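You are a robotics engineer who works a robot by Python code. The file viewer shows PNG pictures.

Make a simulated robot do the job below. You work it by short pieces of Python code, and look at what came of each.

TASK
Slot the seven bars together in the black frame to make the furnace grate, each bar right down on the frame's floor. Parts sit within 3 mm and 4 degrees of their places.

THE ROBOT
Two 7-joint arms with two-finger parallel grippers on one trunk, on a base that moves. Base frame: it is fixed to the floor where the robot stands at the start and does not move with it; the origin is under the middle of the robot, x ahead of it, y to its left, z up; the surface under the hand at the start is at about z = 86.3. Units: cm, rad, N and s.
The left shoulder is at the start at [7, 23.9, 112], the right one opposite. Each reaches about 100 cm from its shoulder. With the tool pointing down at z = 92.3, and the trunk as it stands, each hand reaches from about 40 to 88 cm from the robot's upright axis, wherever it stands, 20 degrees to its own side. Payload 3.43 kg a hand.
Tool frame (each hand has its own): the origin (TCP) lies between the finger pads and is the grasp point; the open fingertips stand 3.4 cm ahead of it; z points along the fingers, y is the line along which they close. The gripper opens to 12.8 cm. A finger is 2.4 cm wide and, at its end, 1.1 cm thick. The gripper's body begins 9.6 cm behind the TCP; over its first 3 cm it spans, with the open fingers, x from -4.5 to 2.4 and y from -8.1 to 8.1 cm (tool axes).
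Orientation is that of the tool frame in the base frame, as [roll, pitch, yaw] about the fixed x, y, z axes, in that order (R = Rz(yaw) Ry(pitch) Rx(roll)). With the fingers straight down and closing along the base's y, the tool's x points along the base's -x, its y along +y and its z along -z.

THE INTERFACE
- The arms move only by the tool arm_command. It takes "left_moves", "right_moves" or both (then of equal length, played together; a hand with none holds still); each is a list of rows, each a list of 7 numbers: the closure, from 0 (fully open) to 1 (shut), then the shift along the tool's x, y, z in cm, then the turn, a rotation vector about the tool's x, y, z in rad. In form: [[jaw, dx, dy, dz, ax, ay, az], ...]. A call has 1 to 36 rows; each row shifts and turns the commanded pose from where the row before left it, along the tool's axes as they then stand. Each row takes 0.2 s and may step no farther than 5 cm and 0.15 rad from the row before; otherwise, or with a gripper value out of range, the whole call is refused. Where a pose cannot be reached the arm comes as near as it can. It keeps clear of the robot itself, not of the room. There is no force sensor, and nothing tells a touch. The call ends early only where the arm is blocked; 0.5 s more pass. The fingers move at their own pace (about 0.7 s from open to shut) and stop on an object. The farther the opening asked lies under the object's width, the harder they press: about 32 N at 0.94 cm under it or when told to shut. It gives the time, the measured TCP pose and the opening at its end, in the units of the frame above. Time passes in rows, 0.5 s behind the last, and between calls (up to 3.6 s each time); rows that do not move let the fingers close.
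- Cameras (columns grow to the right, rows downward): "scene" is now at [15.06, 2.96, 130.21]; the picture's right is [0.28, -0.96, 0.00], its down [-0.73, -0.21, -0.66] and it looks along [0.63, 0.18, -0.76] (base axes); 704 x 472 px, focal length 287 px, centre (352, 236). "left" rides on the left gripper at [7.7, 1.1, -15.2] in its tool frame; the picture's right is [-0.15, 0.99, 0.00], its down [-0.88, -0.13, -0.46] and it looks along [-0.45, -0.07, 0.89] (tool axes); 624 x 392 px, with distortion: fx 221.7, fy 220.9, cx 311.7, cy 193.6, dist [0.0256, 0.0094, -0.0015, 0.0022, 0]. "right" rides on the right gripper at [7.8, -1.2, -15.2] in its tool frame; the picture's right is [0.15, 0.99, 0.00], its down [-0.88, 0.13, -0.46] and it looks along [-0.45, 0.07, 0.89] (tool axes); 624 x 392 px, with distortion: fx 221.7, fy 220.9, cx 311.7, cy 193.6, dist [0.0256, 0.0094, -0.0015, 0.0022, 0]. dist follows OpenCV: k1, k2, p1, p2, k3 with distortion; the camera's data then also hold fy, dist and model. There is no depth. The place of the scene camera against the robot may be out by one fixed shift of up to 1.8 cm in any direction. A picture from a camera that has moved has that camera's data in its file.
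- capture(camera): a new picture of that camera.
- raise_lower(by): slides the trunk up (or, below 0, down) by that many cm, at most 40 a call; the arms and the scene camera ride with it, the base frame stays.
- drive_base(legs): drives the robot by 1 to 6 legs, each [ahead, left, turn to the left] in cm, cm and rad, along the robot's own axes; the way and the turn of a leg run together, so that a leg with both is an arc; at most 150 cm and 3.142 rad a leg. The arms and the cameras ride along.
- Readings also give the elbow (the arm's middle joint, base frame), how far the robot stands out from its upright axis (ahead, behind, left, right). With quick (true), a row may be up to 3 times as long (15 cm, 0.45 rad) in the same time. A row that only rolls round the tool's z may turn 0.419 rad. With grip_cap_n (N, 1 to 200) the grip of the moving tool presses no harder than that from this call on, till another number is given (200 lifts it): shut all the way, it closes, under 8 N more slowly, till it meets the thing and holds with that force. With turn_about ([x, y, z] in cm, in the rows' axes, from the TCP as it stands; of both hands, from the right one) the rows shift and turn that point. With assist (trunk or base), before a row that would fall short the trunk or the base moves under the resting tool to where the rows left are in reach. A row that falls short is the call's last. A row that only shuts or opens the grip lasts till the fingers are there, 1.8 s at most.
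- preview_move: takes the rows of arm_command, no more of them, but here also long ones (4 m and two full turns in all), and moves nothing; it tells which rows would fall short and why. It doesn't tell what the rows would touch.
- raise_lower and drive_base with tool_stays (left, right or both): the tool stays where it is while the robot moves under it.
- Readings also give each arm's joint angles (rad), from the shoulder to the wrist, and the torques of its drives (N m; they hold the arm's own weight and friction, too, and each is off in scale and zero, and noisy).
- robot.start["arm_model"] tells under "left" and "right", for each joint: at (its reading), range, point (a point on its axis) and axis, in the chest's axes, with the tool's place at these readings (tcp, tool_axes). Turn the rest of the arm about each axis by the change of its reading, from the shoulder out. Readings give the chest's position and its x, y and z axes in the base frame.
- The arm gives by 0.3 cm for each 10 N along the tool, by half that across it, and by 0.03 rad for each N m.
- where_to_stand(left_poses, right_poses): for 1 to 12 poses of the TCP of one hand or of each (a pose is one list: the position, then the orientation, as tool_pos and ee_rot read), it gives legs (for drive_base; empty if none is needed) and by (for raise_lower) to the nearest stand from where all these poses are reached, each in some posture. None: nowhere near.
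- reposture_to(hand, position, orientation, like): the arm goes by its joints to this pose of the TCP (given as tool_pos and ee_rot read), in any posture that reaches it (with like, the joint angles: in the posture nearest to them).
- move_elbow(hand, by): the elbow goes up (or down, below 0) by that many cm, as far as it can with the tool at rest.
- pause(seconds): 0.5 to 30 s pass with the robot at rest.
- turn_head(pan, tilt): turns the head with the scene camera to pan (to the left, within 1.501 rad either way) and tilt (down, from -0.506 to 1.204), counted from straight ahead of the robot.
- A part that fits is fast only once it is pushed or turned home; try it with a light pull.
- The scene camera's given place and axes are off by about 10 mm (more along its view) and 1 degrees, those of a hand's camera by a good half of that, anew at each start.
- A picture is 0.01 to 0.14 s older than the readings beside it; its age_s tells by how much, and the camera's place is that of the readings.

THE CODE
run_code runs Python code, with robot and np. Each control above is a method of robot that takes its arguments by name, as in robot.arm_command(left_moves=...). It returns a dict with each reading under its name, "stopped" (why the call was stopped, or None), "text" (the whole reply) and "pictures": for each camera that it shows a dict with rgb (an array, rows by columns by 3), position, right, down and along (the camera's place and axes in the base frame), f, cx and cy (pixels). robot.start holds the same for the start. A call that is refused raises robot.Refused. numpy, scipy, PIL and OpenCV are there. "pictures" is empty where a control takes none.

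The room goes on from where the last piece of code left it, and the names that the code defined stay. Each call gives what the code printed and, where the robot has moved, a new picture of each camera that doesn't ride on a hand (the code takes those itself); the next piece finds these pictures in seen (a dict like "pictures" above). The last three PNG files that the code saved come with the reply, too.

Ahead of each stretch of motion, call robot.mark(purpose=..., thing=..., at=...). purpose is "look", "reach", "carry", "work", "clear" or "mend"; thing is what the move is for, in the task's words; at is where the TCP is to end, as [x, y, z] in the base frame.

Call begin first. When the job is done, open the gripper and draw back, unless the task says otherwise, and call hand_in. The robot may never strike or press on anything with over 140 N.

Request:
begin()

```text
The code runs in /workdir/runs/start0.
time: 0.0
left_tool_pos: [49.03, 37.54, 116.03]
left_ee_rot: [3.141, 0.0, 3.141]
left_opening: 12.8
left_joint angles: [-0.29, 2.354, 0.511, 1.847, 2.313, -1.464, 0.557]
left_joint torques: [21.13, 9.25, 6.56, -4.37, -0.02, -0.06, -0.02]
left_elbow: [18.61, 53.31, 141.1]
right_tool_pos: [56.21, -1.65, 119.53]
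right_ee_rot: [-3.14, -0.003, -3.141]
right_opening: 12.81
right_joint angles: [1.934, 0.223, -1.232, 1.443, -1.243, 2.011, -1.785]
right_joint torques: [19.6, -0.02, 11.1, -2.72, -0.1, 0.47, -0.01]
right_elbow: [46.38, -30.31, 128.27]
trunk travel left (down, up): [-60.0, 34.0]
robot x, y, heading: [0.22, 0.09, -0.001]
stands out: [61.0, 29.9, 62.2, 38.2]
chest position: [0.38, 0.15, 112.0]
chest axes: [[1.0, 0.0, -0.0037], [0.0, 1.0, -0.0013], [0.0037, 0.0013, 1.0]]
head pan, tilt: [0.283, 0.853]
at 0 s; pictures: scene
```

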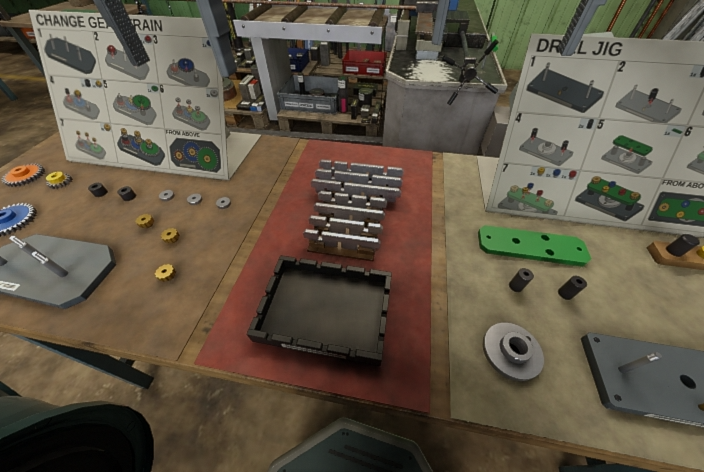

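```python
from PIL import Image
import cv2
print(robot.start.keys())
print({k:v for k,v in robot.start['pictures']['scene'].items() if k!='rgb'})
print(robot.start['arm_model'])
P={}
for c in ['scene','left','right']:
    r=robot.capture(camera=c)
    P[c]=r['pictures'][c]
    print(c,{k:v for k,v in P[c].items() if k!='rgb'})
def crop(p,box,s,name):
    im=Image.fromarray(p['rgb']).crop(box)
    im=im.resize((int(im.width*s),int(im.height*s)),Image.LANCZOS); im.save(name)
crop(P['scene'],(220,140,440,390),5,'a.png')
crop(P['left'],(0,0,624,392),2,'b.png')
crop(P['right'],(0,0,624,392),2,'c.png')
```

```text
dict_keys(['stopped', 'text', 'time', 'left_tool_pos', 'left_ee_rot', 'left_opening', 'left_joint angles', 'left_joint torques', 'left_elbow', 'right_tool_pos', 'right_ee_rot', 'right_opening', 'right_joint angles', 'right_joint torques', 'right_elbow', 'trunk travel left (down, up)', 'robot x, y, heading', 'stands out', 'chest position', 'chest axes', 'head pan, tilt', 'pictures', 'arm_model'])
{'position': array([ 15.06,   2.96, 130.21]), 'right': array([ 2.797e-01, -9.601e-01,  2.000e-04]), 'down': array([-0.7255, -0.2115, -0.655 ]), 'along': array([ 0.6289,  0.183 , -0.7557]), 'f': 286.6, 'cx': 352.0, 'cy': 236.0, 'age_s': 0.02}
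{'left': {'at': [-0.28903, 2.35375, 0.51156, 1.84708, 2.31239, -1.46485, 0.55589], 'range': [[-1.15192, 2.96706], [-0.40143, 2.56563], [-2.56563, 2.56563], [0.03491, 2.51327], [-2.86234, 2.86234], [-2.00713, 2.00713], [-3.00197, 3.00197]], 'point': [[6.59, 16.18, 0.08], [6.59, 23.8, 0.09], [9.14, 32.9, 8.8], [18.14, 53.0, 29.41], [28.7, 49.26, 30.53], [48.03, 37.23, 28.22], [48.07, 37.24, 22.72]], 'axis': [[0.0, -1.0, -0.0013], [0.9596, 0.0004, -0.2815], [-0.1986, -0.7079, -0.6778], [0.2958, 0.616, -0.7301], [-0.8448, 0.5254, 0.1011], [-0.5285, -0.8489, -0.0052], [-0.0067, -0.002, 1.0]], 'slides': [False, False, False, False, False, False, False], 'tcp': [48.19, 37.28, 4.62], 'tool_axes': [[-1.0, 0.001, -0.0067], [0.001, 1.0, 0.002], [0.0067, 0.002, -1.0]]}, 'right': {'at': [1.93382, 0.22288, -1.23168, 1.44304, -1.24198, 2.00992, -1.786], 'range': [[-1.15192, 2.96706], [-0.40143, 2.56563], [-2.56563, 2.56563], [0.03491, 2.51327], [-2.86234, 2.86234], [-2.00713, 2.00713], [-3.00197, 3.00197]], 'point': [[6.59, -16.47, 0.04], [6.59, -24.09, 0.03], [18.29, -26.93, 4.52], [45.83, -30.57, 16.26], [50.8, -22.16, 21.84], [55.17, -1.93, 31.63], [55.2, -1.93, 26.13]], 'axis': [[0.0, -1.0, -0.0013], [0.3586, 0.0012, -0.9335], [0.9104, -0.2214, 0.3495], [-0.4068, -0.3255, 0.8536], [0.1907, 0.8835, 0.4278], [-0.9769, 0.2137, -0.0059], [0.0064, 0.0016, -1.0]], 'slides': [False, False, False, False, False, False, False], 'tcp': [55.32, -1.9, 8.03], 'tool_axes': [[-1.0, 0.0001, -0.0064], [0.0001, 1.0, 0.0016], [0.0064, 0.0016, -1.0]]}}
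scene {'position': array([ 15.06,   2.96, 130.21]), 'right': array([ 2.797e-01, -9.601e-01,  2.000e-04]), 'down': array([-0.7255, -0.2115, -0.655 ]), 'along': array([ 0.6289,  0.183 , -0.7557]), 'f': 286.6, 'cx': 352.0, 'cy': 236.0, 'age_s': 0.02}
left {'position': array([ 41.21,  38.79, 131.31]), 'right': array([ 0.1476,  0.9891, -0.0023]), 'down': array([ 0.8803, -0.1303,  0.4561]), 'along': array([ 0.4508, -0.0693, -0.8899]), 'f': 221.7, 'cx': 311.7, 'cy': 193.6, 'fy': 220.9, 'dist': array([ 0.0256,  0.0094, -0.0015,  0.0022,  0.    ]), 'model': 'radial', 'age_s': 0.033}
right {'position': array([ 48.36,  -2.7 , 134.93]), 'right': array([-0.1463,  0.9892, -0.001 ]), 'down': array([0.8808, 0.1307, 0.4551]), 'along': array([ 0.4503,  0.0657, -0.8904]), 'f': 221.7, 'cx': 311.7, 'cy': 193.6, 'fy': 220.9, 'dist': array([ 0.0256,  0.0094, -0.0015,  0.0022,  0.    ]), 'model': 'radial', 'age_s': 0.02}
at 0 s; pictures: a.png, b.png, c.png
```

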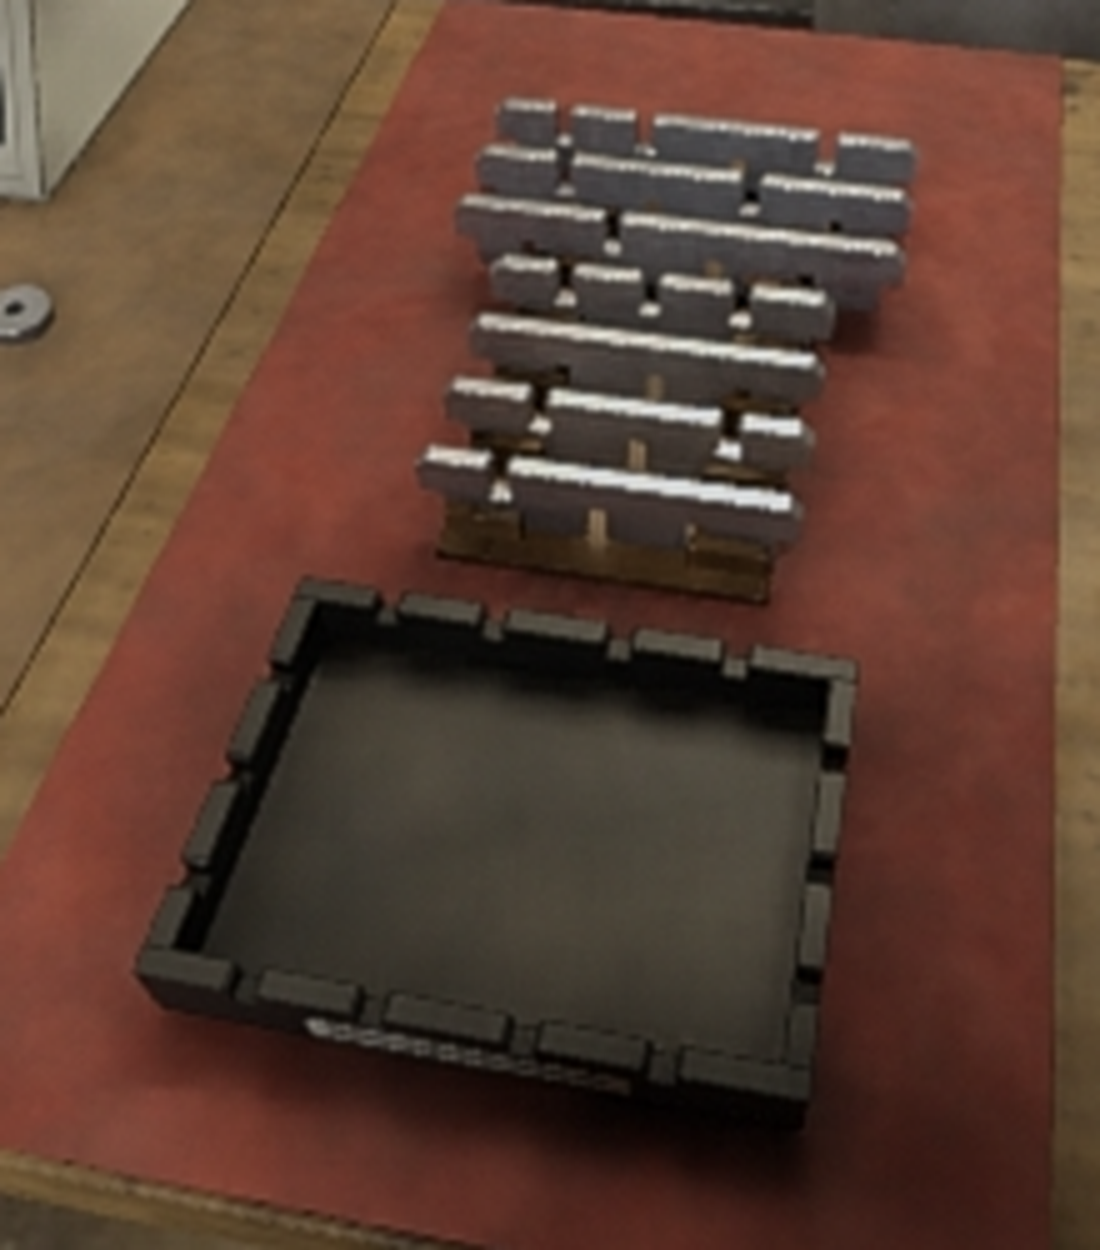

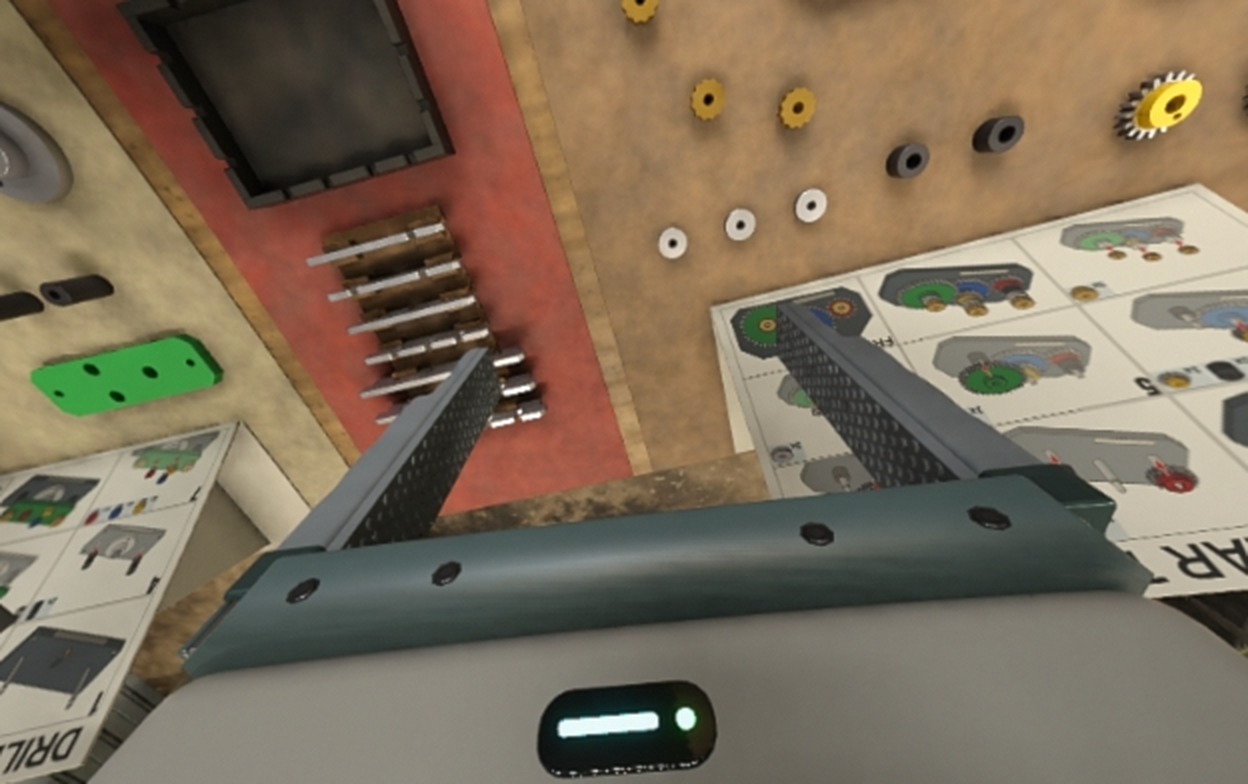

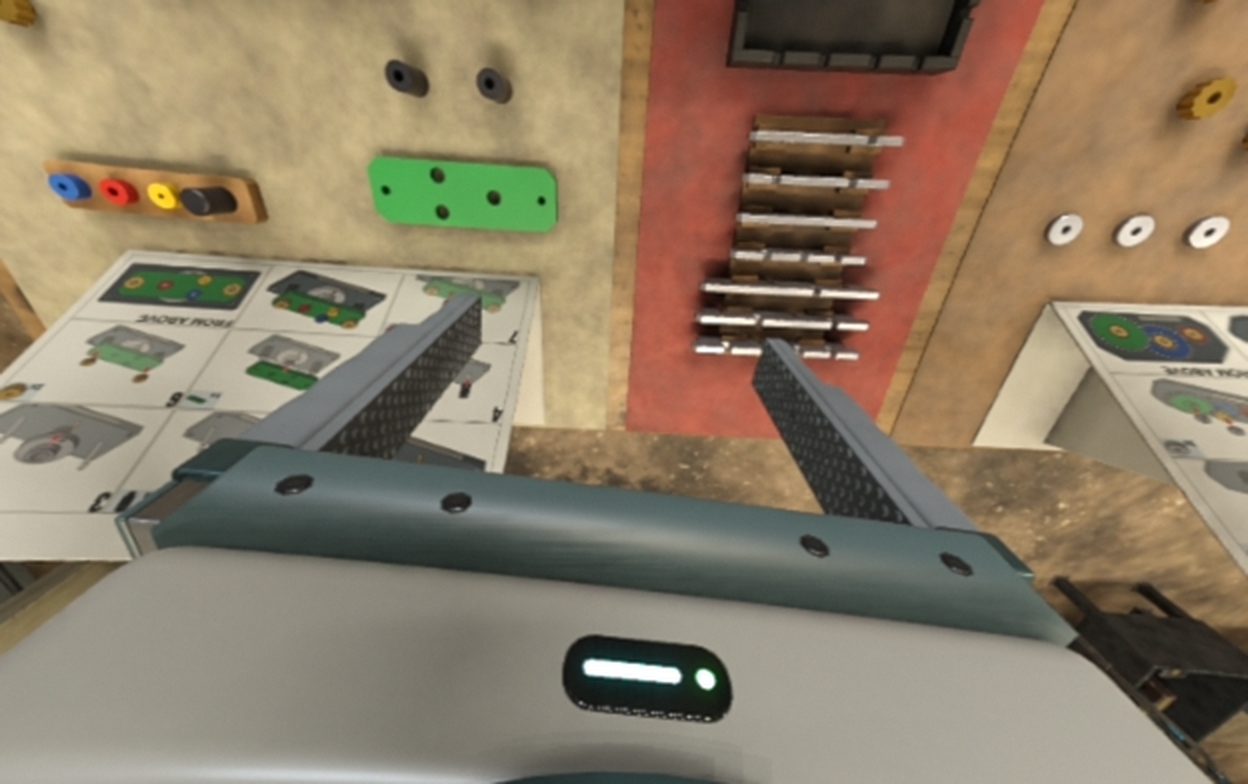

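```python
def crop(p,box,s,name,gam=1.0,interp=Image.BICUBIC):
    a=p['rgb'].astype(float)/255
    a=(np.clip(a,0,1)**gam*255).astype(np.uint8)
    im=Image.fromarray(a).crop(box)
    im=im.resize((int(im.width*s),int(im.height*s)),interp); im.save(name)
crop(P['scene'],(295,150,415,270),11,'a.png',0.7)
crop(P['right'],(335,45,465,190),9,'b.png',0.8)
crop(P['left'],(140,90,285,225),9,'c.png',0.8)
r=robot.capture(camera='scene')
print(np.abs(r['pictures']['scene']['rgb'].astype(float)-P['scene']['rgb']).mean())
```

```text
0.7996045598998459
at 0 s; pictures: a.png, b.png, c.png
```

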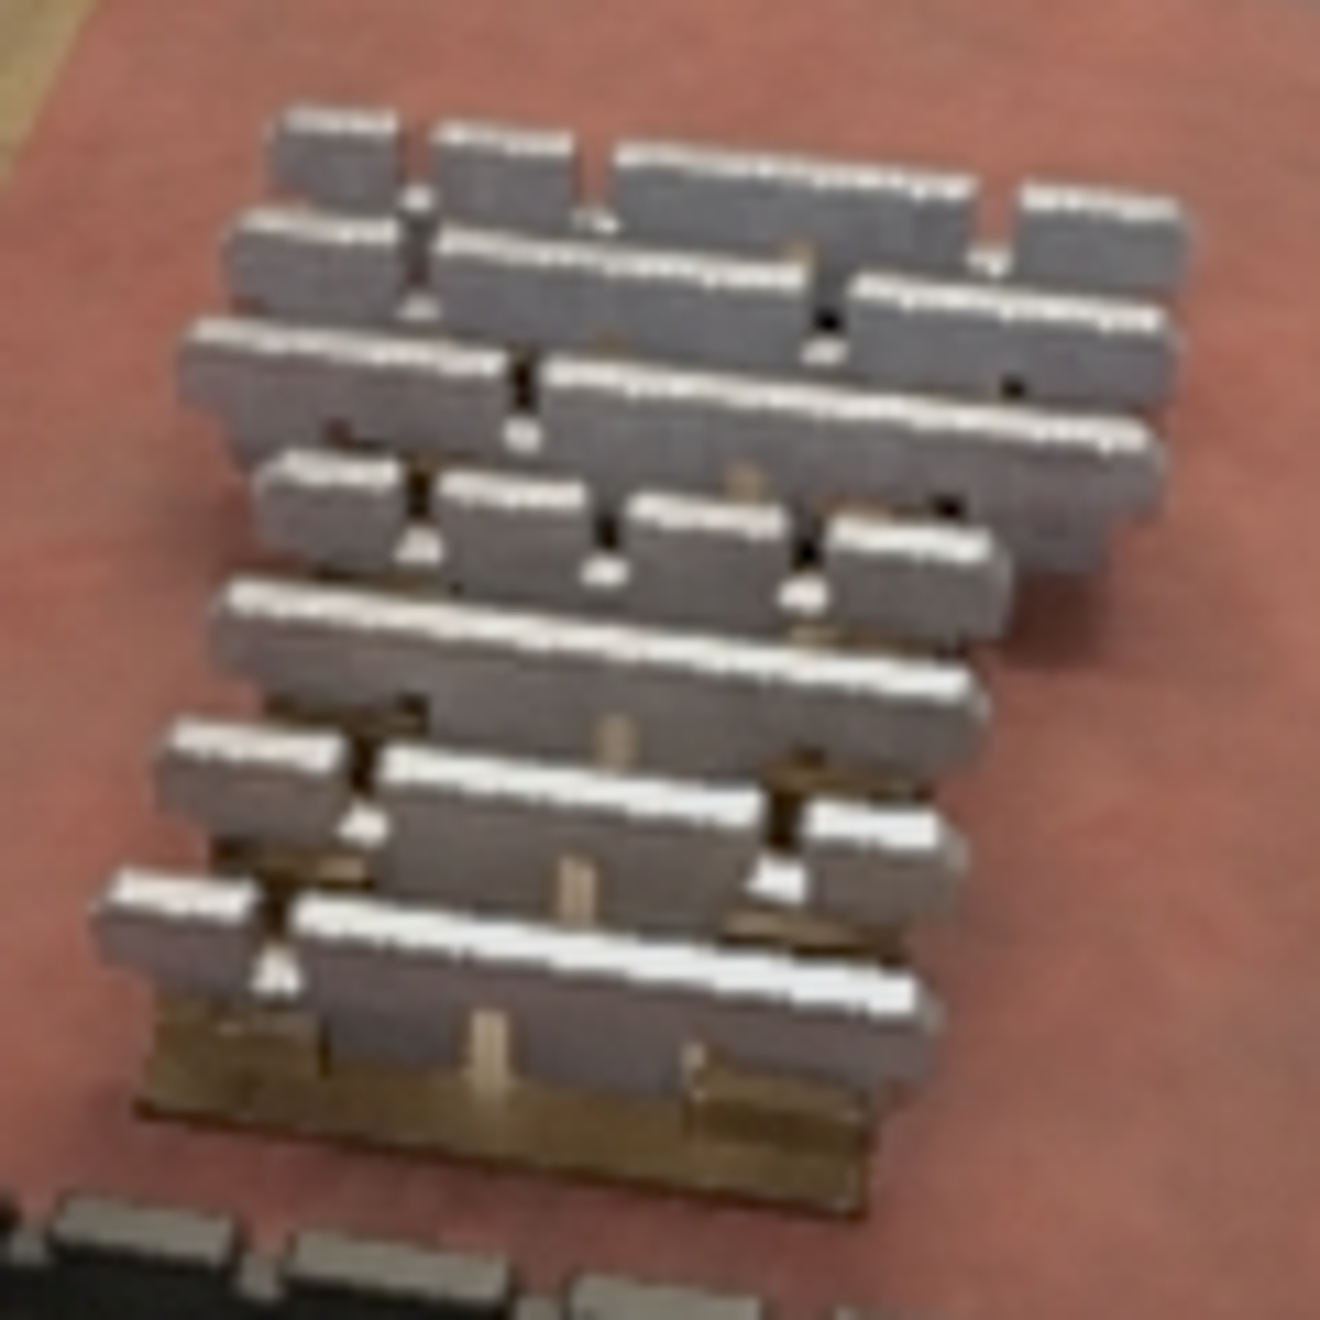

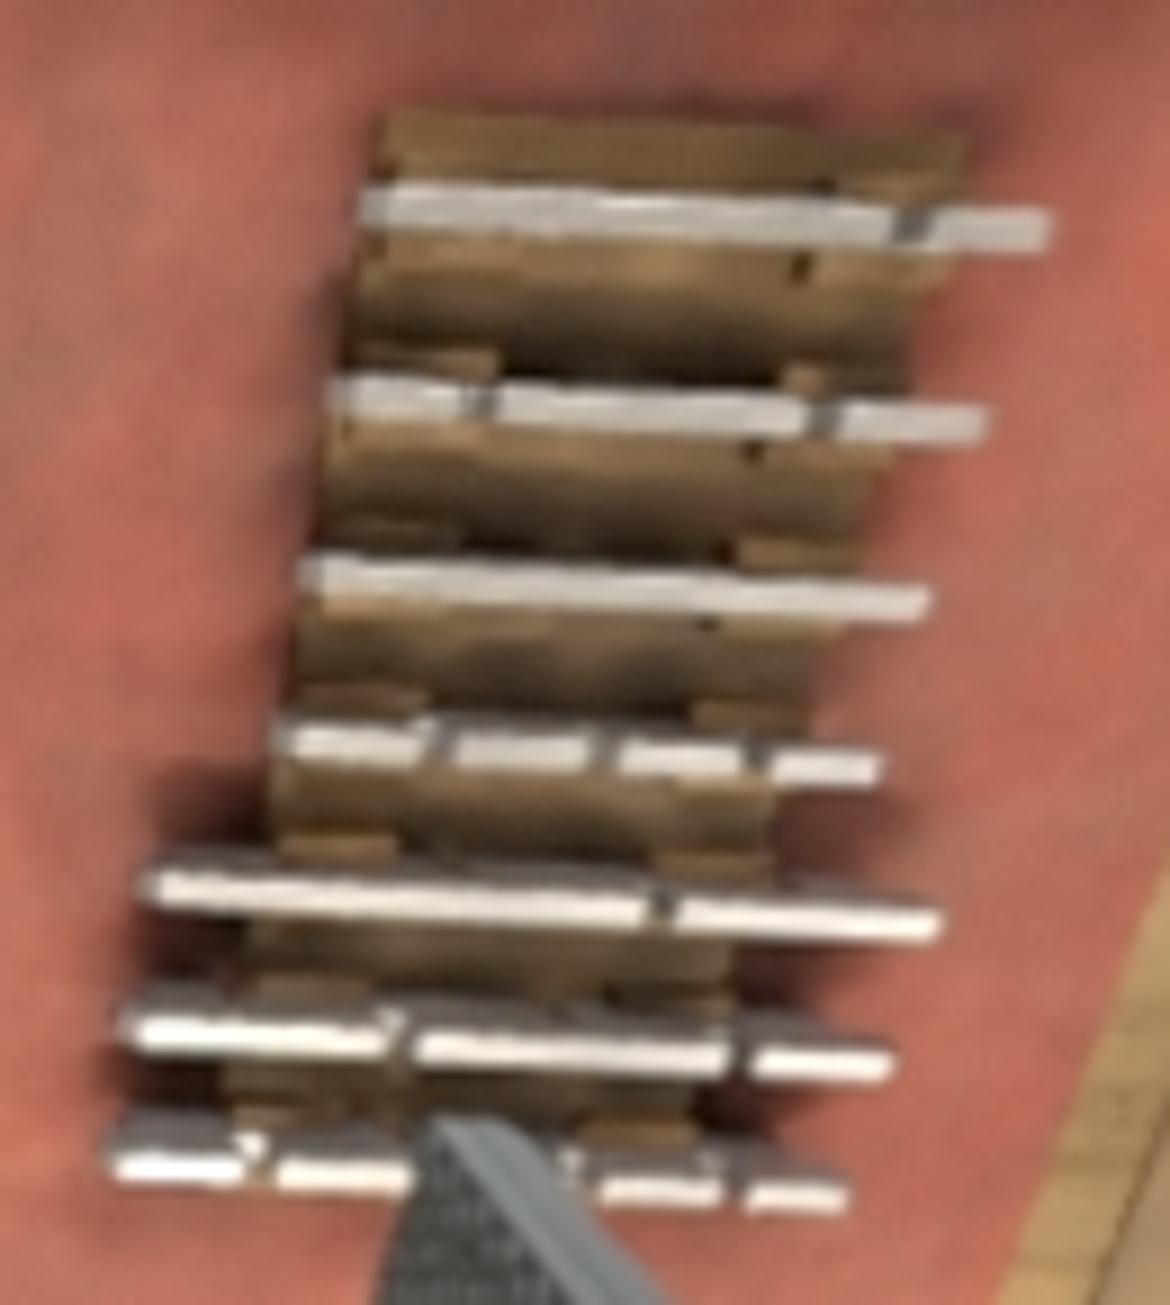

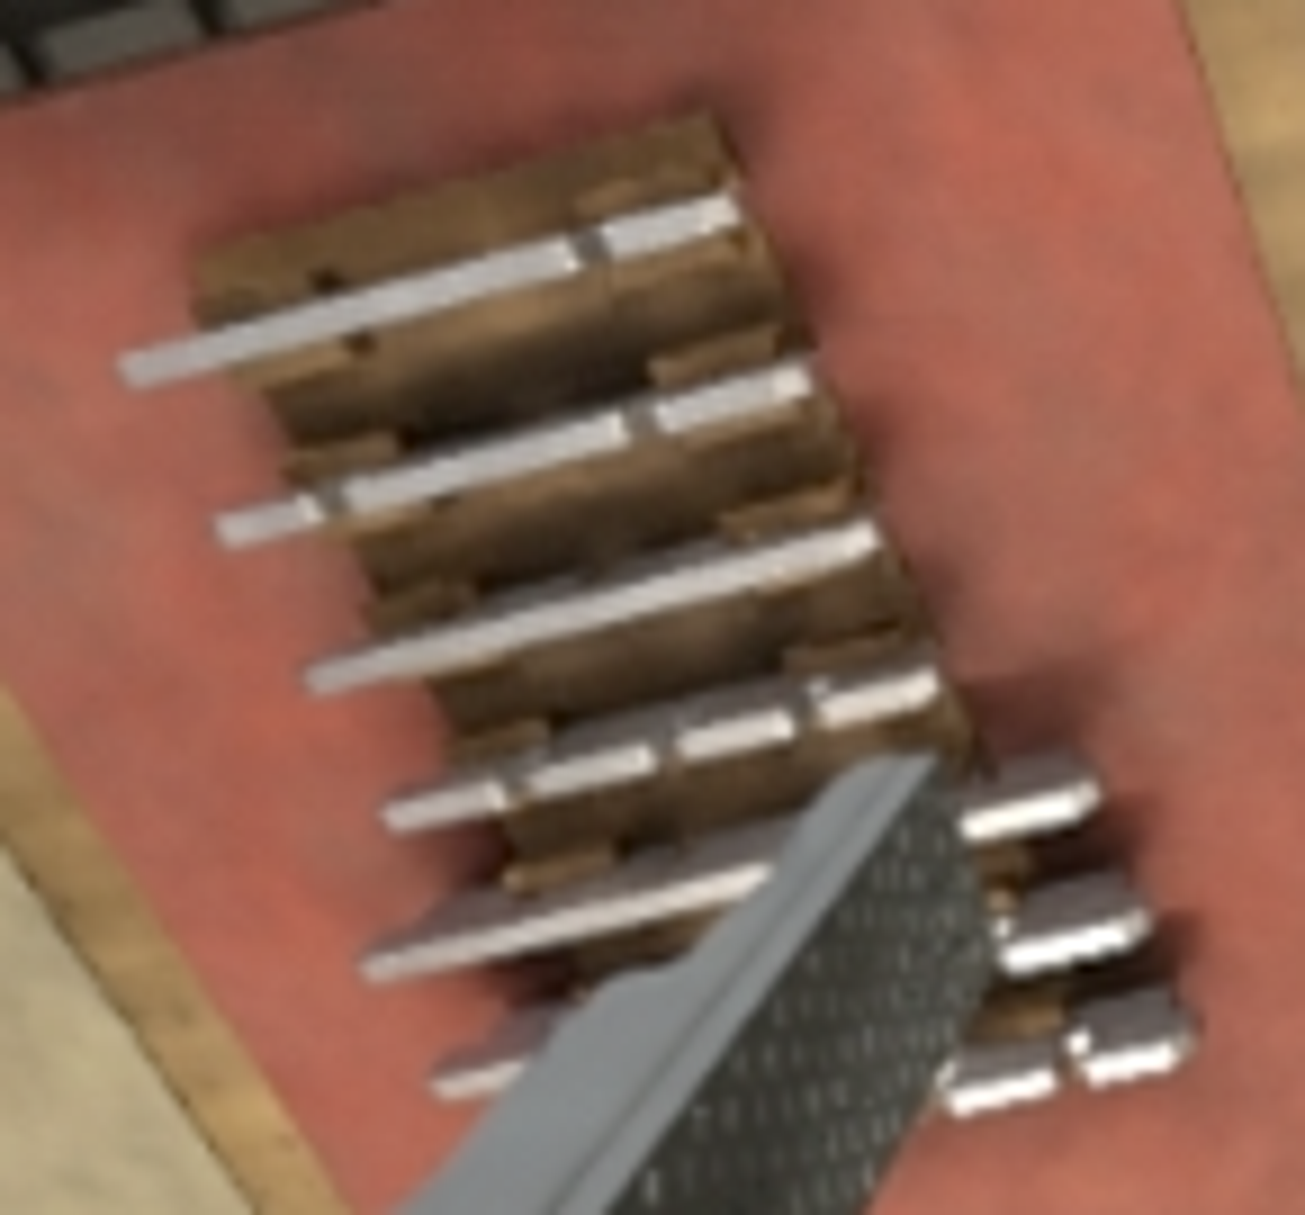

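```python
crop(P['scene'],(240,245,400,375),8,'a.png',0.55)
crop(P['right'],(355,0,500,50),9,'b.png',0.55)
crop(P['left'],(50,0,240,115),7,'c.png',0.55)
def ray(p,uv):
    uv=np.atleast_2d(np.array(uv,float))
    K=np.array([[p['f'],0,p['cx']],[0,p.get('fy',p['f']),p['cy']],[0,0,1]])
    n=cv2.undistortPoints(uv.reshape(-1,1,2),K,np.array(p.get('dist',np.zeros(5)),float)).reshape(-1,2)
    d=n[:,:1]*p['right']+n[:,1:]*p['down']+p['along']
    return d/np.linalg.norm(d,axis=1,keepdims=True)
def onz(p,uv,z):
    d=ray(p,uv); t=(z-p['position'][2])/d[:,2]
    return p['position']+d*t[:,None]
def proj(p,X):
    X=np.atleast_2d(X)-p['position']
    z=X@p['along']; x=X@p['right']/z; y=X@p['down']/z
    k1,k2,p1,p2,k3=p.get('dist',np.zeros(5))
    r2=x*x+y*y; s=1+k1*r2+k2*r2*r2+k3*r2**3
    xd=x*s+2*p1*x*y+p2*(r2+2*x*x); yd=y*s+p1*(r2+2*y*y)+2*p2*x*y
    return np.c_[p['f']*xd+p['cx'],p.get('fy',p['f'])*yd+p['cy']]
def tri(obs):
    A=np.zeros((3,3));b=np.zeros(3)
    for p,uv in obs:
        d=ray(p,uv)[0];M=np.eye(3)-np.outer(d,d);A+=M;b+=M@p['position']
    X=np.linalg.solve(A,b)
    return X,[np.round(proj(p,X)[0]-uv,1) for p,uv in obs]
def S(u,v): return np.array([295+u/11-.5,150+v/11-.5])
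def R_(u,v): return np.array([335+u/9-.5,45+v/9-.5])
def L_(u,v): return np.array([140+u/9-.5,90+v/9-.5])
for s,r,l in [((112,888),(1050,230),(738,208)),((920,993),(385,207),(122,370)),((175,738),(988,424),(808,380)),((940,830),(350,395),(218,530)),((230,595),(930,602),(875,538)),((970,682),(325,574),(305,682)),((280,465),(882,770),(938,683)),((990,545),(295,742),(385,818)),((195,332),(940,925),(1095,795)),((1148,435),(160,886),(362,968))]:
    X,e=tri([(P['scene'],S(*s)),(P['right'],R_(*r)),(P['left'],L_(*l))])
    X2,e2=tri([(P['right'],R_(*r)),(P['left'],L_(*l))])
    print(X.round(2),e,X2.round(2))
```

```text
[44.52 21.27 91.11] [array([-4.8,  7.8]), array([3.1, 5.7]), array([-6.9,  4.9])] [43.82 21.7  88.71]
[45.75  8.31 91.46] [array([-6.3,  7.7]), array([1.1, 5.1]), array([-8.2,  4.9])] [45.12  8.49 89.26]
[47.82 21.53 91.21] [array([-4.9,  7.9]), array([3. , 5.5]), array([-7. ,  4.9])] [47.25 22.01 88.74]
[48.97  8.67 91.59] [array([-5.8,  8.2]), array([1.8, 5.4]), array([-8.5,  4.8])] [48.48  8.79 89.15]
[51.12 21.82 91.32] [array([-4.9,  8.3]), array([3.3, 5.5]), array([-7.1,  5. ])] [50.7  22.35 88.67]
[52.25  9.   91.73] [array([-6.1,  8.2]), array([1.4, 5.4]), array([-8.5,  4.7])] [51.89  9.21 89.27]
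[54.42 22.17 91.41] [array([-5. ,  8.4]), array([3.2, 5.1]), array([-7. ,  5.3])] [54.16 22.76 88.68]
[55.53  9.34 91.78] [array([-5.8,  8.5]), array([1.8, 5.1]), array([-8.2,  5. ])] [55.33  9.52 89.18]
[57.42 24.88 91.47] [array([-4.3,  8.5]), array([4. , 5.1]), array([-6.6,  5.2])] [57.36 25.54 88.6 ]
[58.95  7.23 91.87] [array([-6. ,  8.8]), array([1.7, 5.2]), array([-8.6,  5. ])] [58.95  7.34 89.11]
at 0 s; pictures: a.png, b.png, c.png
```

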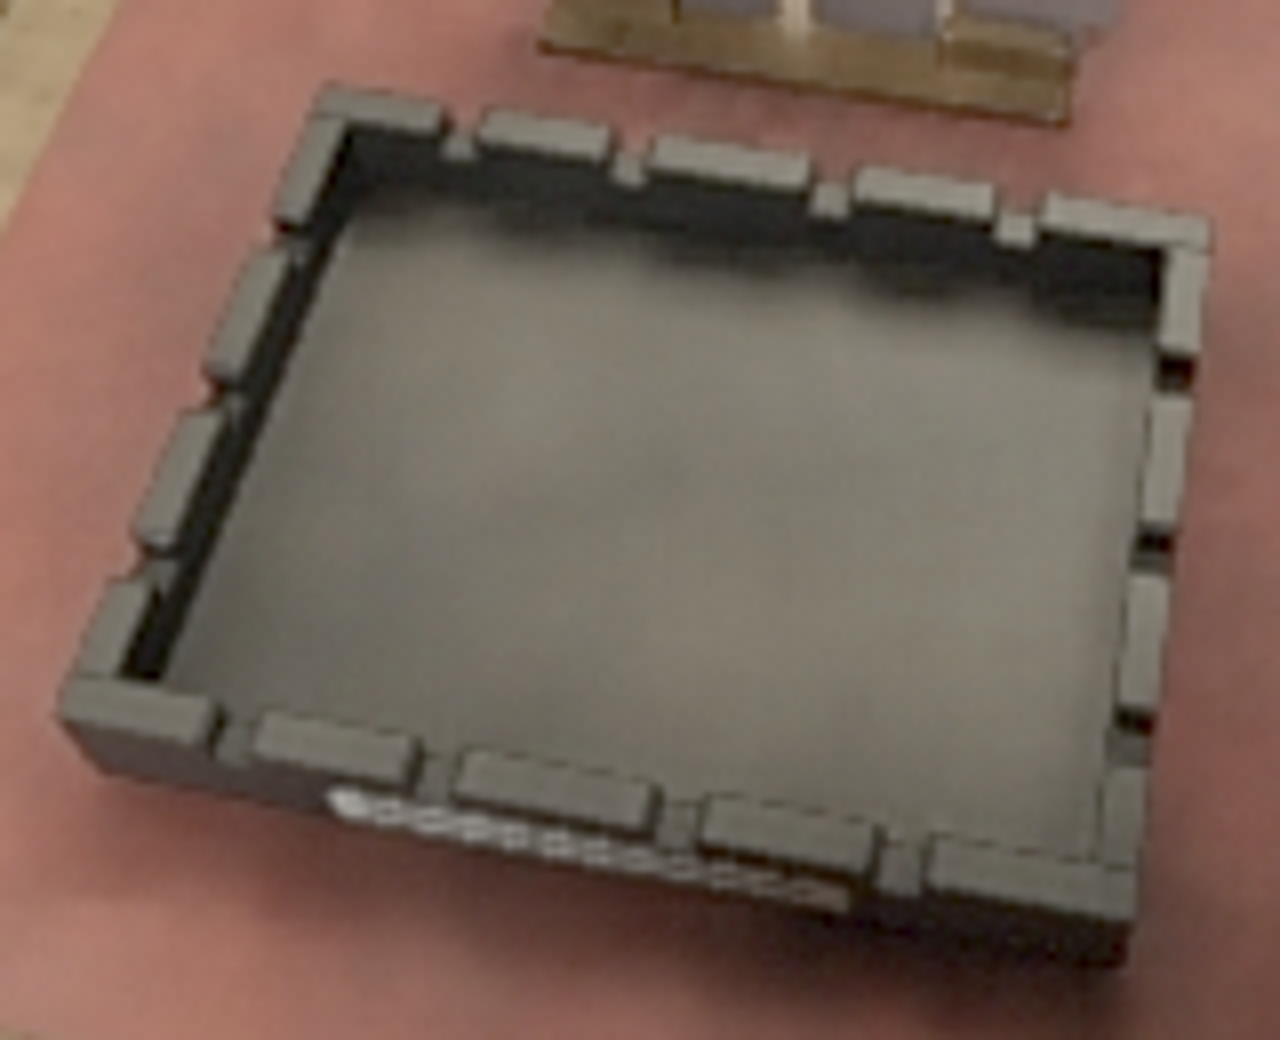

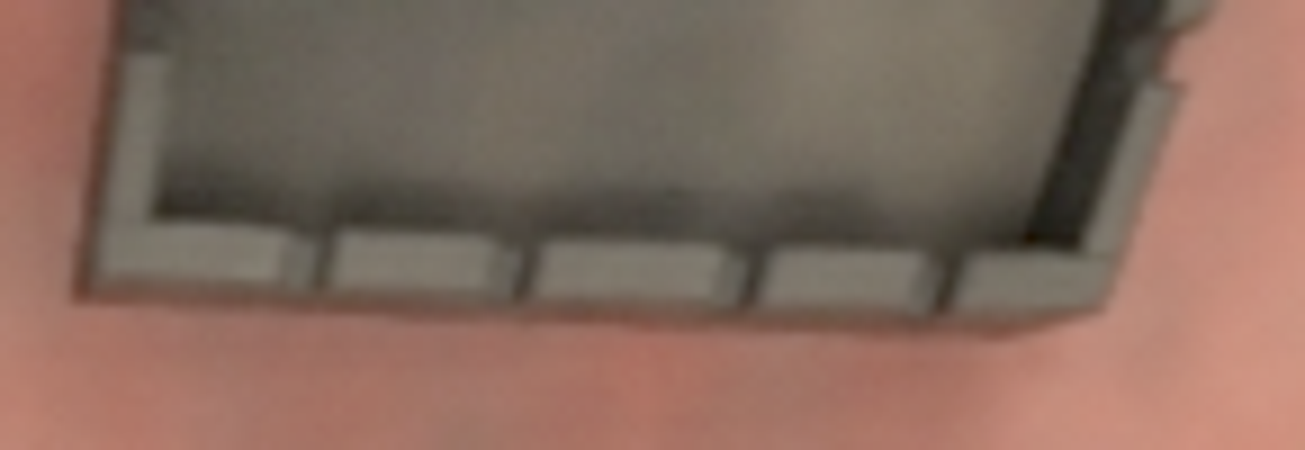

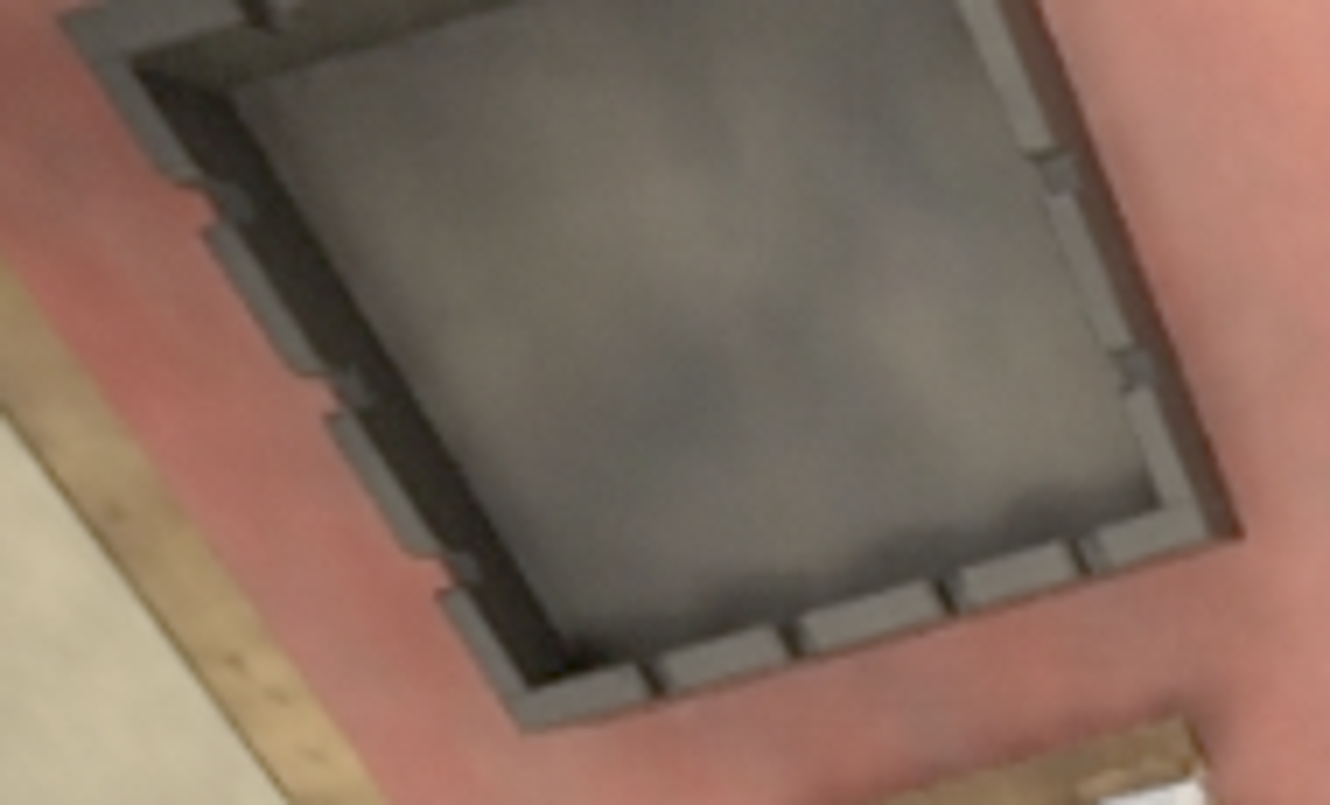

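```python
from scipy.optimize import least_squares
from scipy.spatial.transform import Rotation as Rot
def S2(u,v): return np.array([240+u/8-.5,245+v/8-.5])
def R2(u,v): return np.array([355+u/9-.5,0+v/9-.5])
def L2(u,v): return np.array([50+u/7-.5,0+v/7-.5])
crop(P['scene'],(0,0,704,472),2.5,'a.png',0.8)
crop(P['left'],(0,0,624,260),2.5,'b.png',0.8)
crop(P['right'],(0,0,624,260),2.5,'c.png',0.8)
fr=[(320,88),(1211,217),(1137,917),(58,712)]
for z in (89,89.5,90):
    X=onz(P['scene'],[S2(*q) for q in fr],z);print(X.round(2),np.linalg.norm(X-np.roll(X,1,0),axis=1).round(2))
for nm,q in [('far',[(461,119),(630,144),(832,174),(1021,201)]),('near',[(235,722),(437,760),(680,802),(903,845)]),('L',[(283,232),(222,392),(143,562)]),('R',[(1175,376),(1154,550),(1128,742)])]:
    X=onz(P['scene'],[S2(*a) for a in q],89.5);print(nm,X.round(2),np.linalg.norm(np.diff(X,axis=0),axis=1).round(2))
```

```text
[[41.26 24.15 89.  ]
 [43.45  4.26 89.  ]
 [28.81  2.68 89.  ]
 [26.82 22.48 89.  ]] [14.53 20.   14.72 19.91]
[[40.94 23.89 89.5 ]
 [43.1   4.25 89.5 ]
 [28.65  2.68 89.5 ]
 [26.68 22.25 89.5 ]] [14.35 19.76 14.54 19.66]
[[40.62 23.63 90.  ]
 [42.76  4.23 90.  ]
 [28.48  2.68 90.  ]
 [26.54 22.01 90.  ]] [14.18 19.52 14.36 19.42]
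far [[41.03 20.55 89.5 ]
 [41.44 16.75 89.5 ]
 [41.91 12.3  89.5 ]
 [42.37  8.22 89.5 ]] [3.82 4.48 4.1 ]
near [[27.41 19.08 89.5 ]
 [27.8  15.29 89.5 ]
 [28.31 10.86 89.5 ]
 [28.69  6.87 89.5 ]] [3.81 4.46 4.01]
L [[37.25 22.97 89.5 ]
 [33.44 22.44 89.5 ]
 [29.73 22.18 89.5 ]] [3.85 3.72]
R [[39.14  4.2  89.5 ]
 [35.34  3.82 89.5 ]
 [31.57  3.49 89.5 ]] [3.82 3.78]
at 0 s; pictures: a.png, b.png, c.png
```

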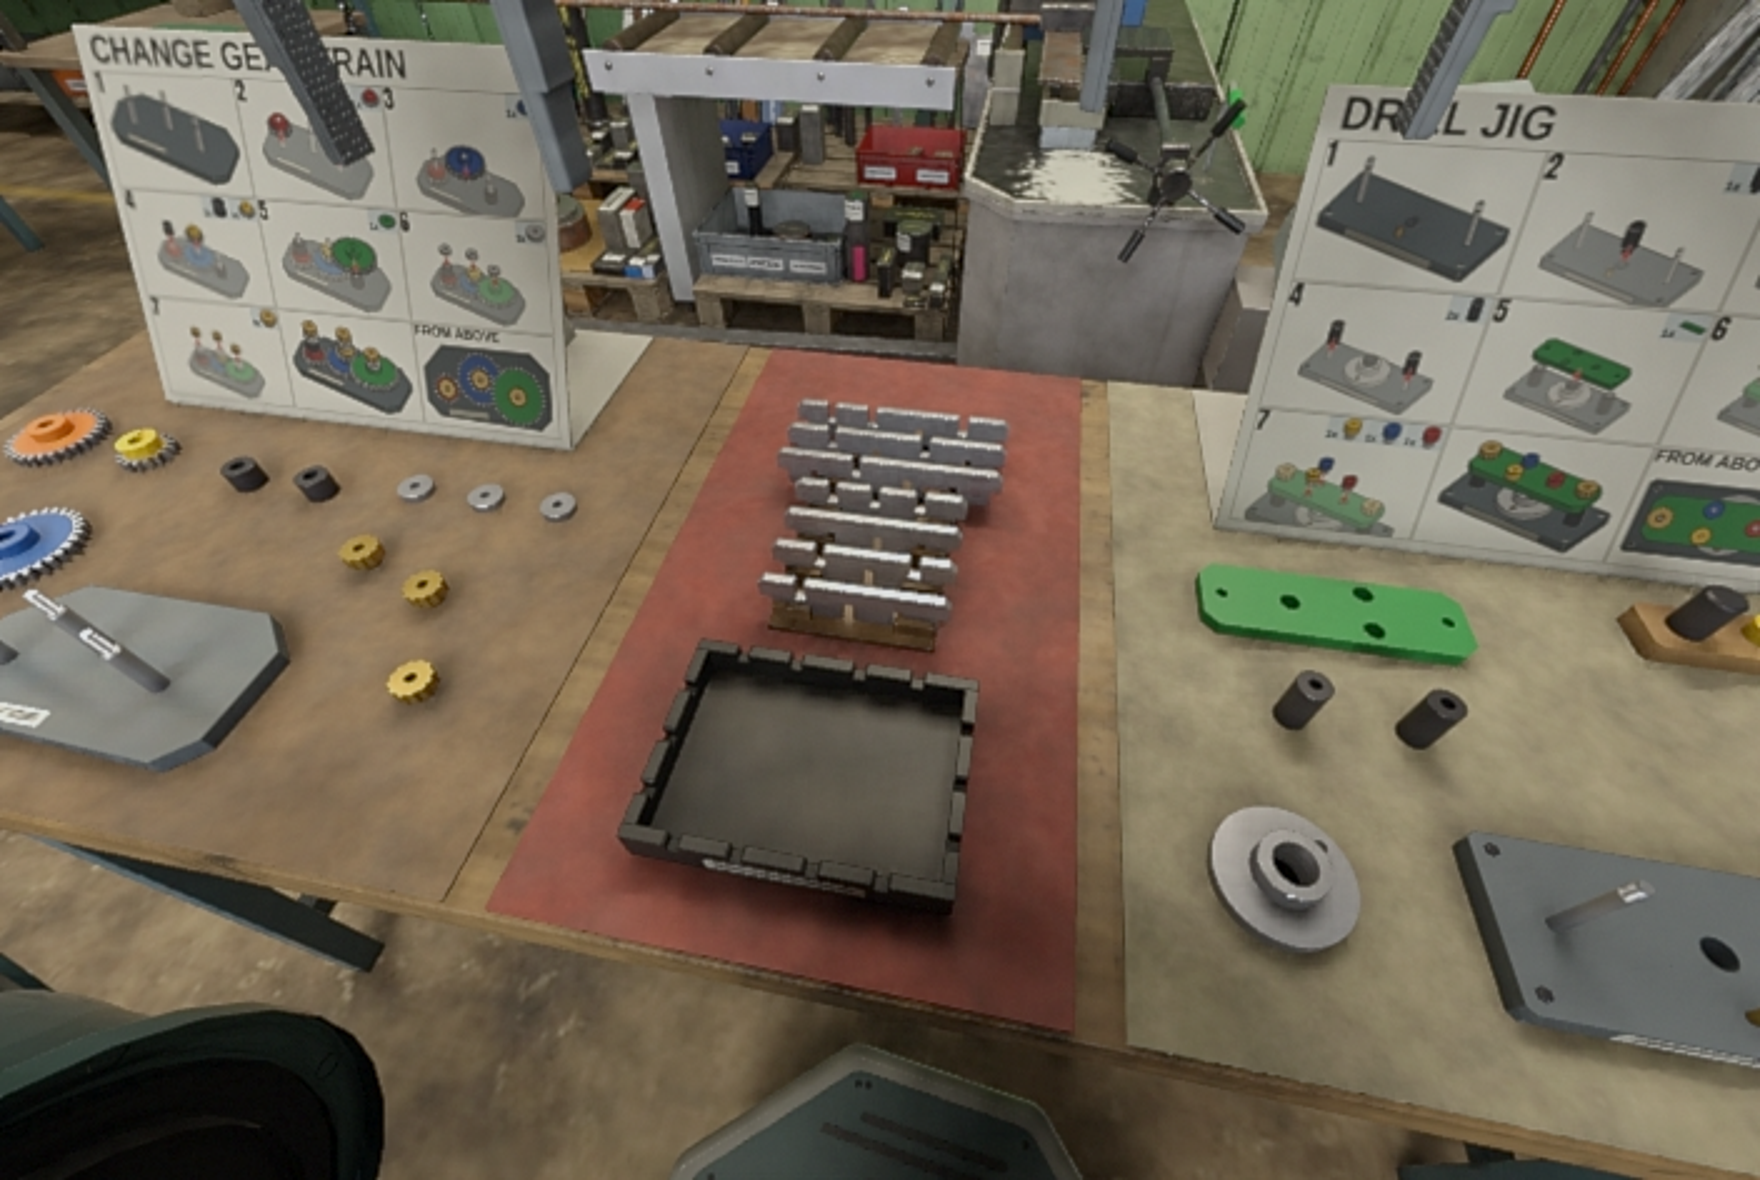

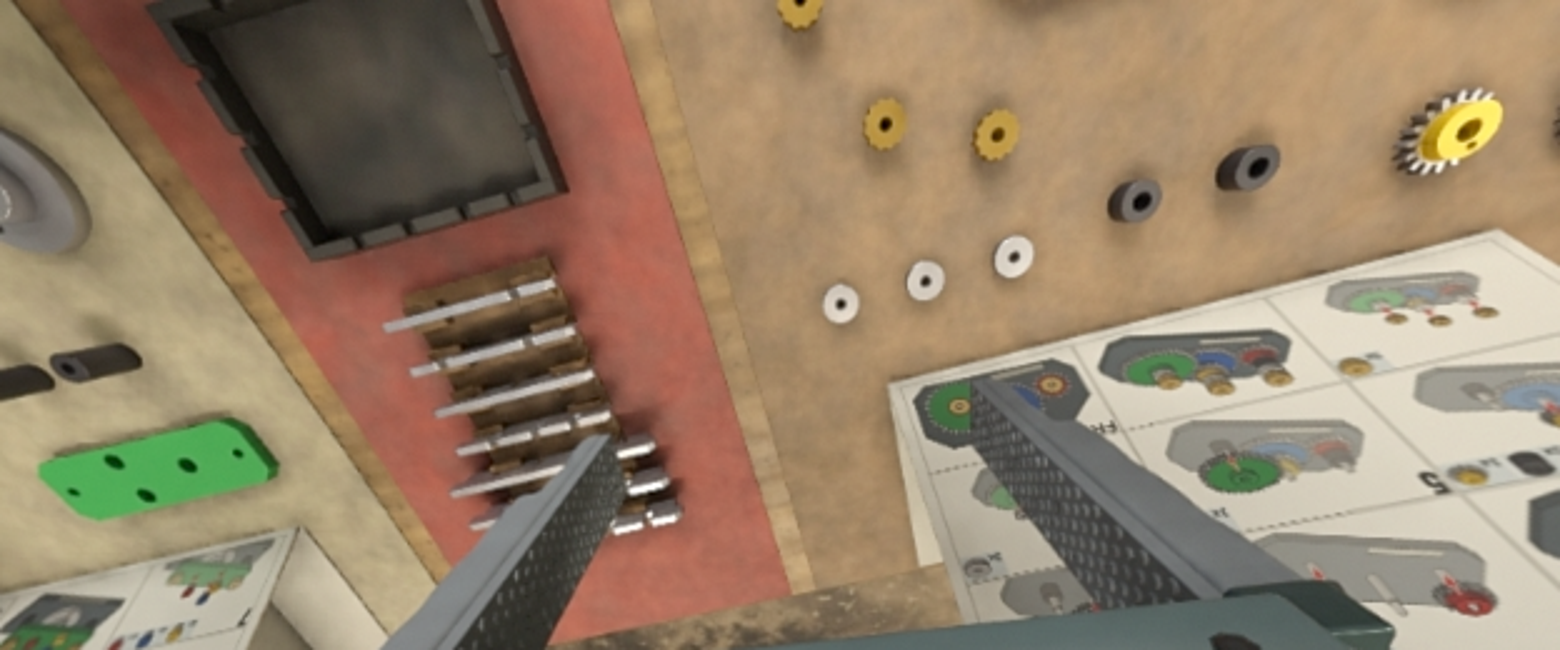

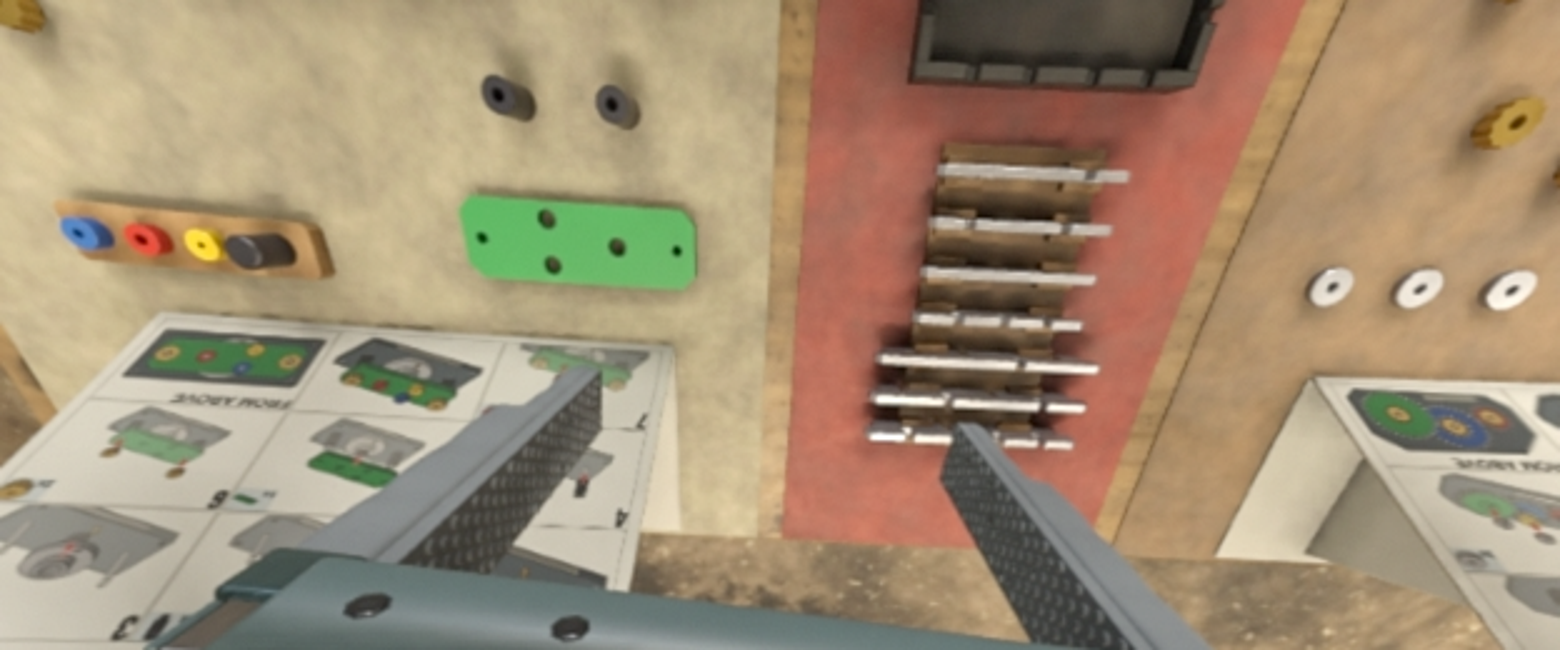

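```python
def blob(p,uv,r=2.5,it=5):
    g=p['rgb'].astype(float).mean(2); uv=np.array(uv,float)
    for _ in range(it):
        x0,y0=int(round(uv[0])),int(round(uv[1])); n=int(r+2)
        ys,xs=np.mgrid[max(0,y0-n):y0+n+1,max(0,x0-n):x0+n+1]
        w=np.clip(r+0.5-np.hypot(xs-uv[0],ys-uv[1]),0,1); v=g[ys,xs]
        th=(np.percentile(v[w>0],75)+v[w>0].min())/2+0.1*(np.percentile(v[w>0],75)-v[w>0].min())
        ww=w*np.clip(th-v,0,None)
        uv=np.array([(ww*xs).sum(),(ww*ys).sum()])/ww.sum()
    return uv
sc=dict(w1=(558,504),w2=(485,496),w3=(416,487),g1=(424,586),g2=(361,548),g3=(411,677),h1=(1221,592),h2=(1290,602),h3=(1362,594),h4=(1375,630),h5=(1447,622),b1=(1316,686),b2=(1446,703),k1=(314,476),k2=(240,467),y=(136,439))
lf=dict(w1=(841,304),w2=(925,281),w3=(1014,257),g1=(885,124),g2=(997,134),h1=(238,453),h2=(187,465),h3=(146,495),h4=(114,462),h5=(73,492),b1=(67,368),k1=(1139,201),k2=(1258,165),y=(1470,131))
rt=dict(w1=(1332,287),w2=(1419,288),w3=(1511,289),g1=(1519,122),h1=(677,251),h2=(617,246),h3=(553,264),h4=(546,218),h5=(482,238),b1=(611,104),b2=(496,94))
OBS=[]
V={'s0':dict(P['scene'],cam='scene'),'l0':dict(P['left'],cam='left'),'r0':dict(P['right'],cam='right')}
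for v,d in (('s0',sc),('l0',lf),('r0',rt)):
    for k,q in d.items():
        u0=np.array(q)/2.5-.5
        u=blob(V[v],u0,r=5 if k in('h2','h3','h4') else 3)
        print(v,k,u.round(2),(u-u0).round(2))
        OBS.append((v,k,u if np.linalg.norm(u-u0)<1 else u0))
```

```text
s0 w1 [222.32 201.34] [-0.38  0.24]
s0 w2 [193.39 197.52] [-0.11 -0.38]
s0 w3 [165.39 193.7 ] [-0.51 -0.6 ]
s0 g1 [168.44 233.17] [-0.66 -0.73]
s0 g2 [142.86 218.61] [-1.04 -0.09]
s0 g3 [163.65 270.65] [-0.25  0.35]
s0 h1 [488.34 236.67] [0.44 0.37]
s0 h2 [515.65 240.33] [0.15 0.03]
s0 h3 [544.76 237.26] [0.46 0.16]
s0 h4 [549.48 251.82] [-0.02  0.32]
s0 h5 [578.91 248.55] [0.61 0.25]
s0 b1 [525.88 273.4 ] [-0.02 -0.5 ]
s0 b2 [578.92 281.08] [1.02 0.38]
s0 k1 [123.3  189.79] [-1.8  -0.11]
s0 k2 [ 94.06 185.97] [-1.44 -0.33]
s0 y [ 53.27 175.69] [-0.63  0.59]
l0 w1 [335.88 121.23] [-0.02  0.13]
l0 w2 [369.75 112.11] [0.25 0.21]
l0 w3 [405.28 102.39] [0.18 0.09]
l0 g1 [353.69  49.25] [0.19 0.15]
l0 g2 [398.49  53.66] [0.19 0.56]
l0 h1 [ 94.63 180.9 ] [-0.07  0.2 ]
l0 h2 [ 74.67 185.77] [0.37 0.27]
l0 h3 [ 58.2  197.85] [0.3  0.35]
l0 h4 [ 45.26 184.28] [ 0.16 -0.02]
l0 h5 [ 28.94 196.42] [0.24 0.12]
l0 b1 [ 26.65 146.98] [0.35 0.28]
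l0 k1 [455.98  80.2 ] [0.88 0.3 ]
l0 k2 [502.02  66.51] [-0.68  1.01]
l0 y [585.22  52.61] [-2.28  0.71]
r0 w1 [532.51 114.34] [0.21 0.04]
r0 w2 [567.6  115.23] [0.5  0.53]
r0 w3 [604.34 115.72] [0.44 0.62]
r0 g1 [606.62  48.67] [-0.48  0.37]
r0 h1 [270.26  99.92] [-0.04  0.02]
r0 h2 [246.42  98.88] [0.12 0.98]
r0 h3 [220.51 105.96] [-0.19  0.86]
r0 h4 [217.84  87.38] [-0.06  0.68]
r0 h5 [192.4   94.65] [ 0.1  -0.05]
r0 b1 [244.28  41.42] [0.38 0.32]
r0 b2 [198.72  37.61] [0.82 0.51]
at 0 s; pictures: none, as the robot has not moved
```

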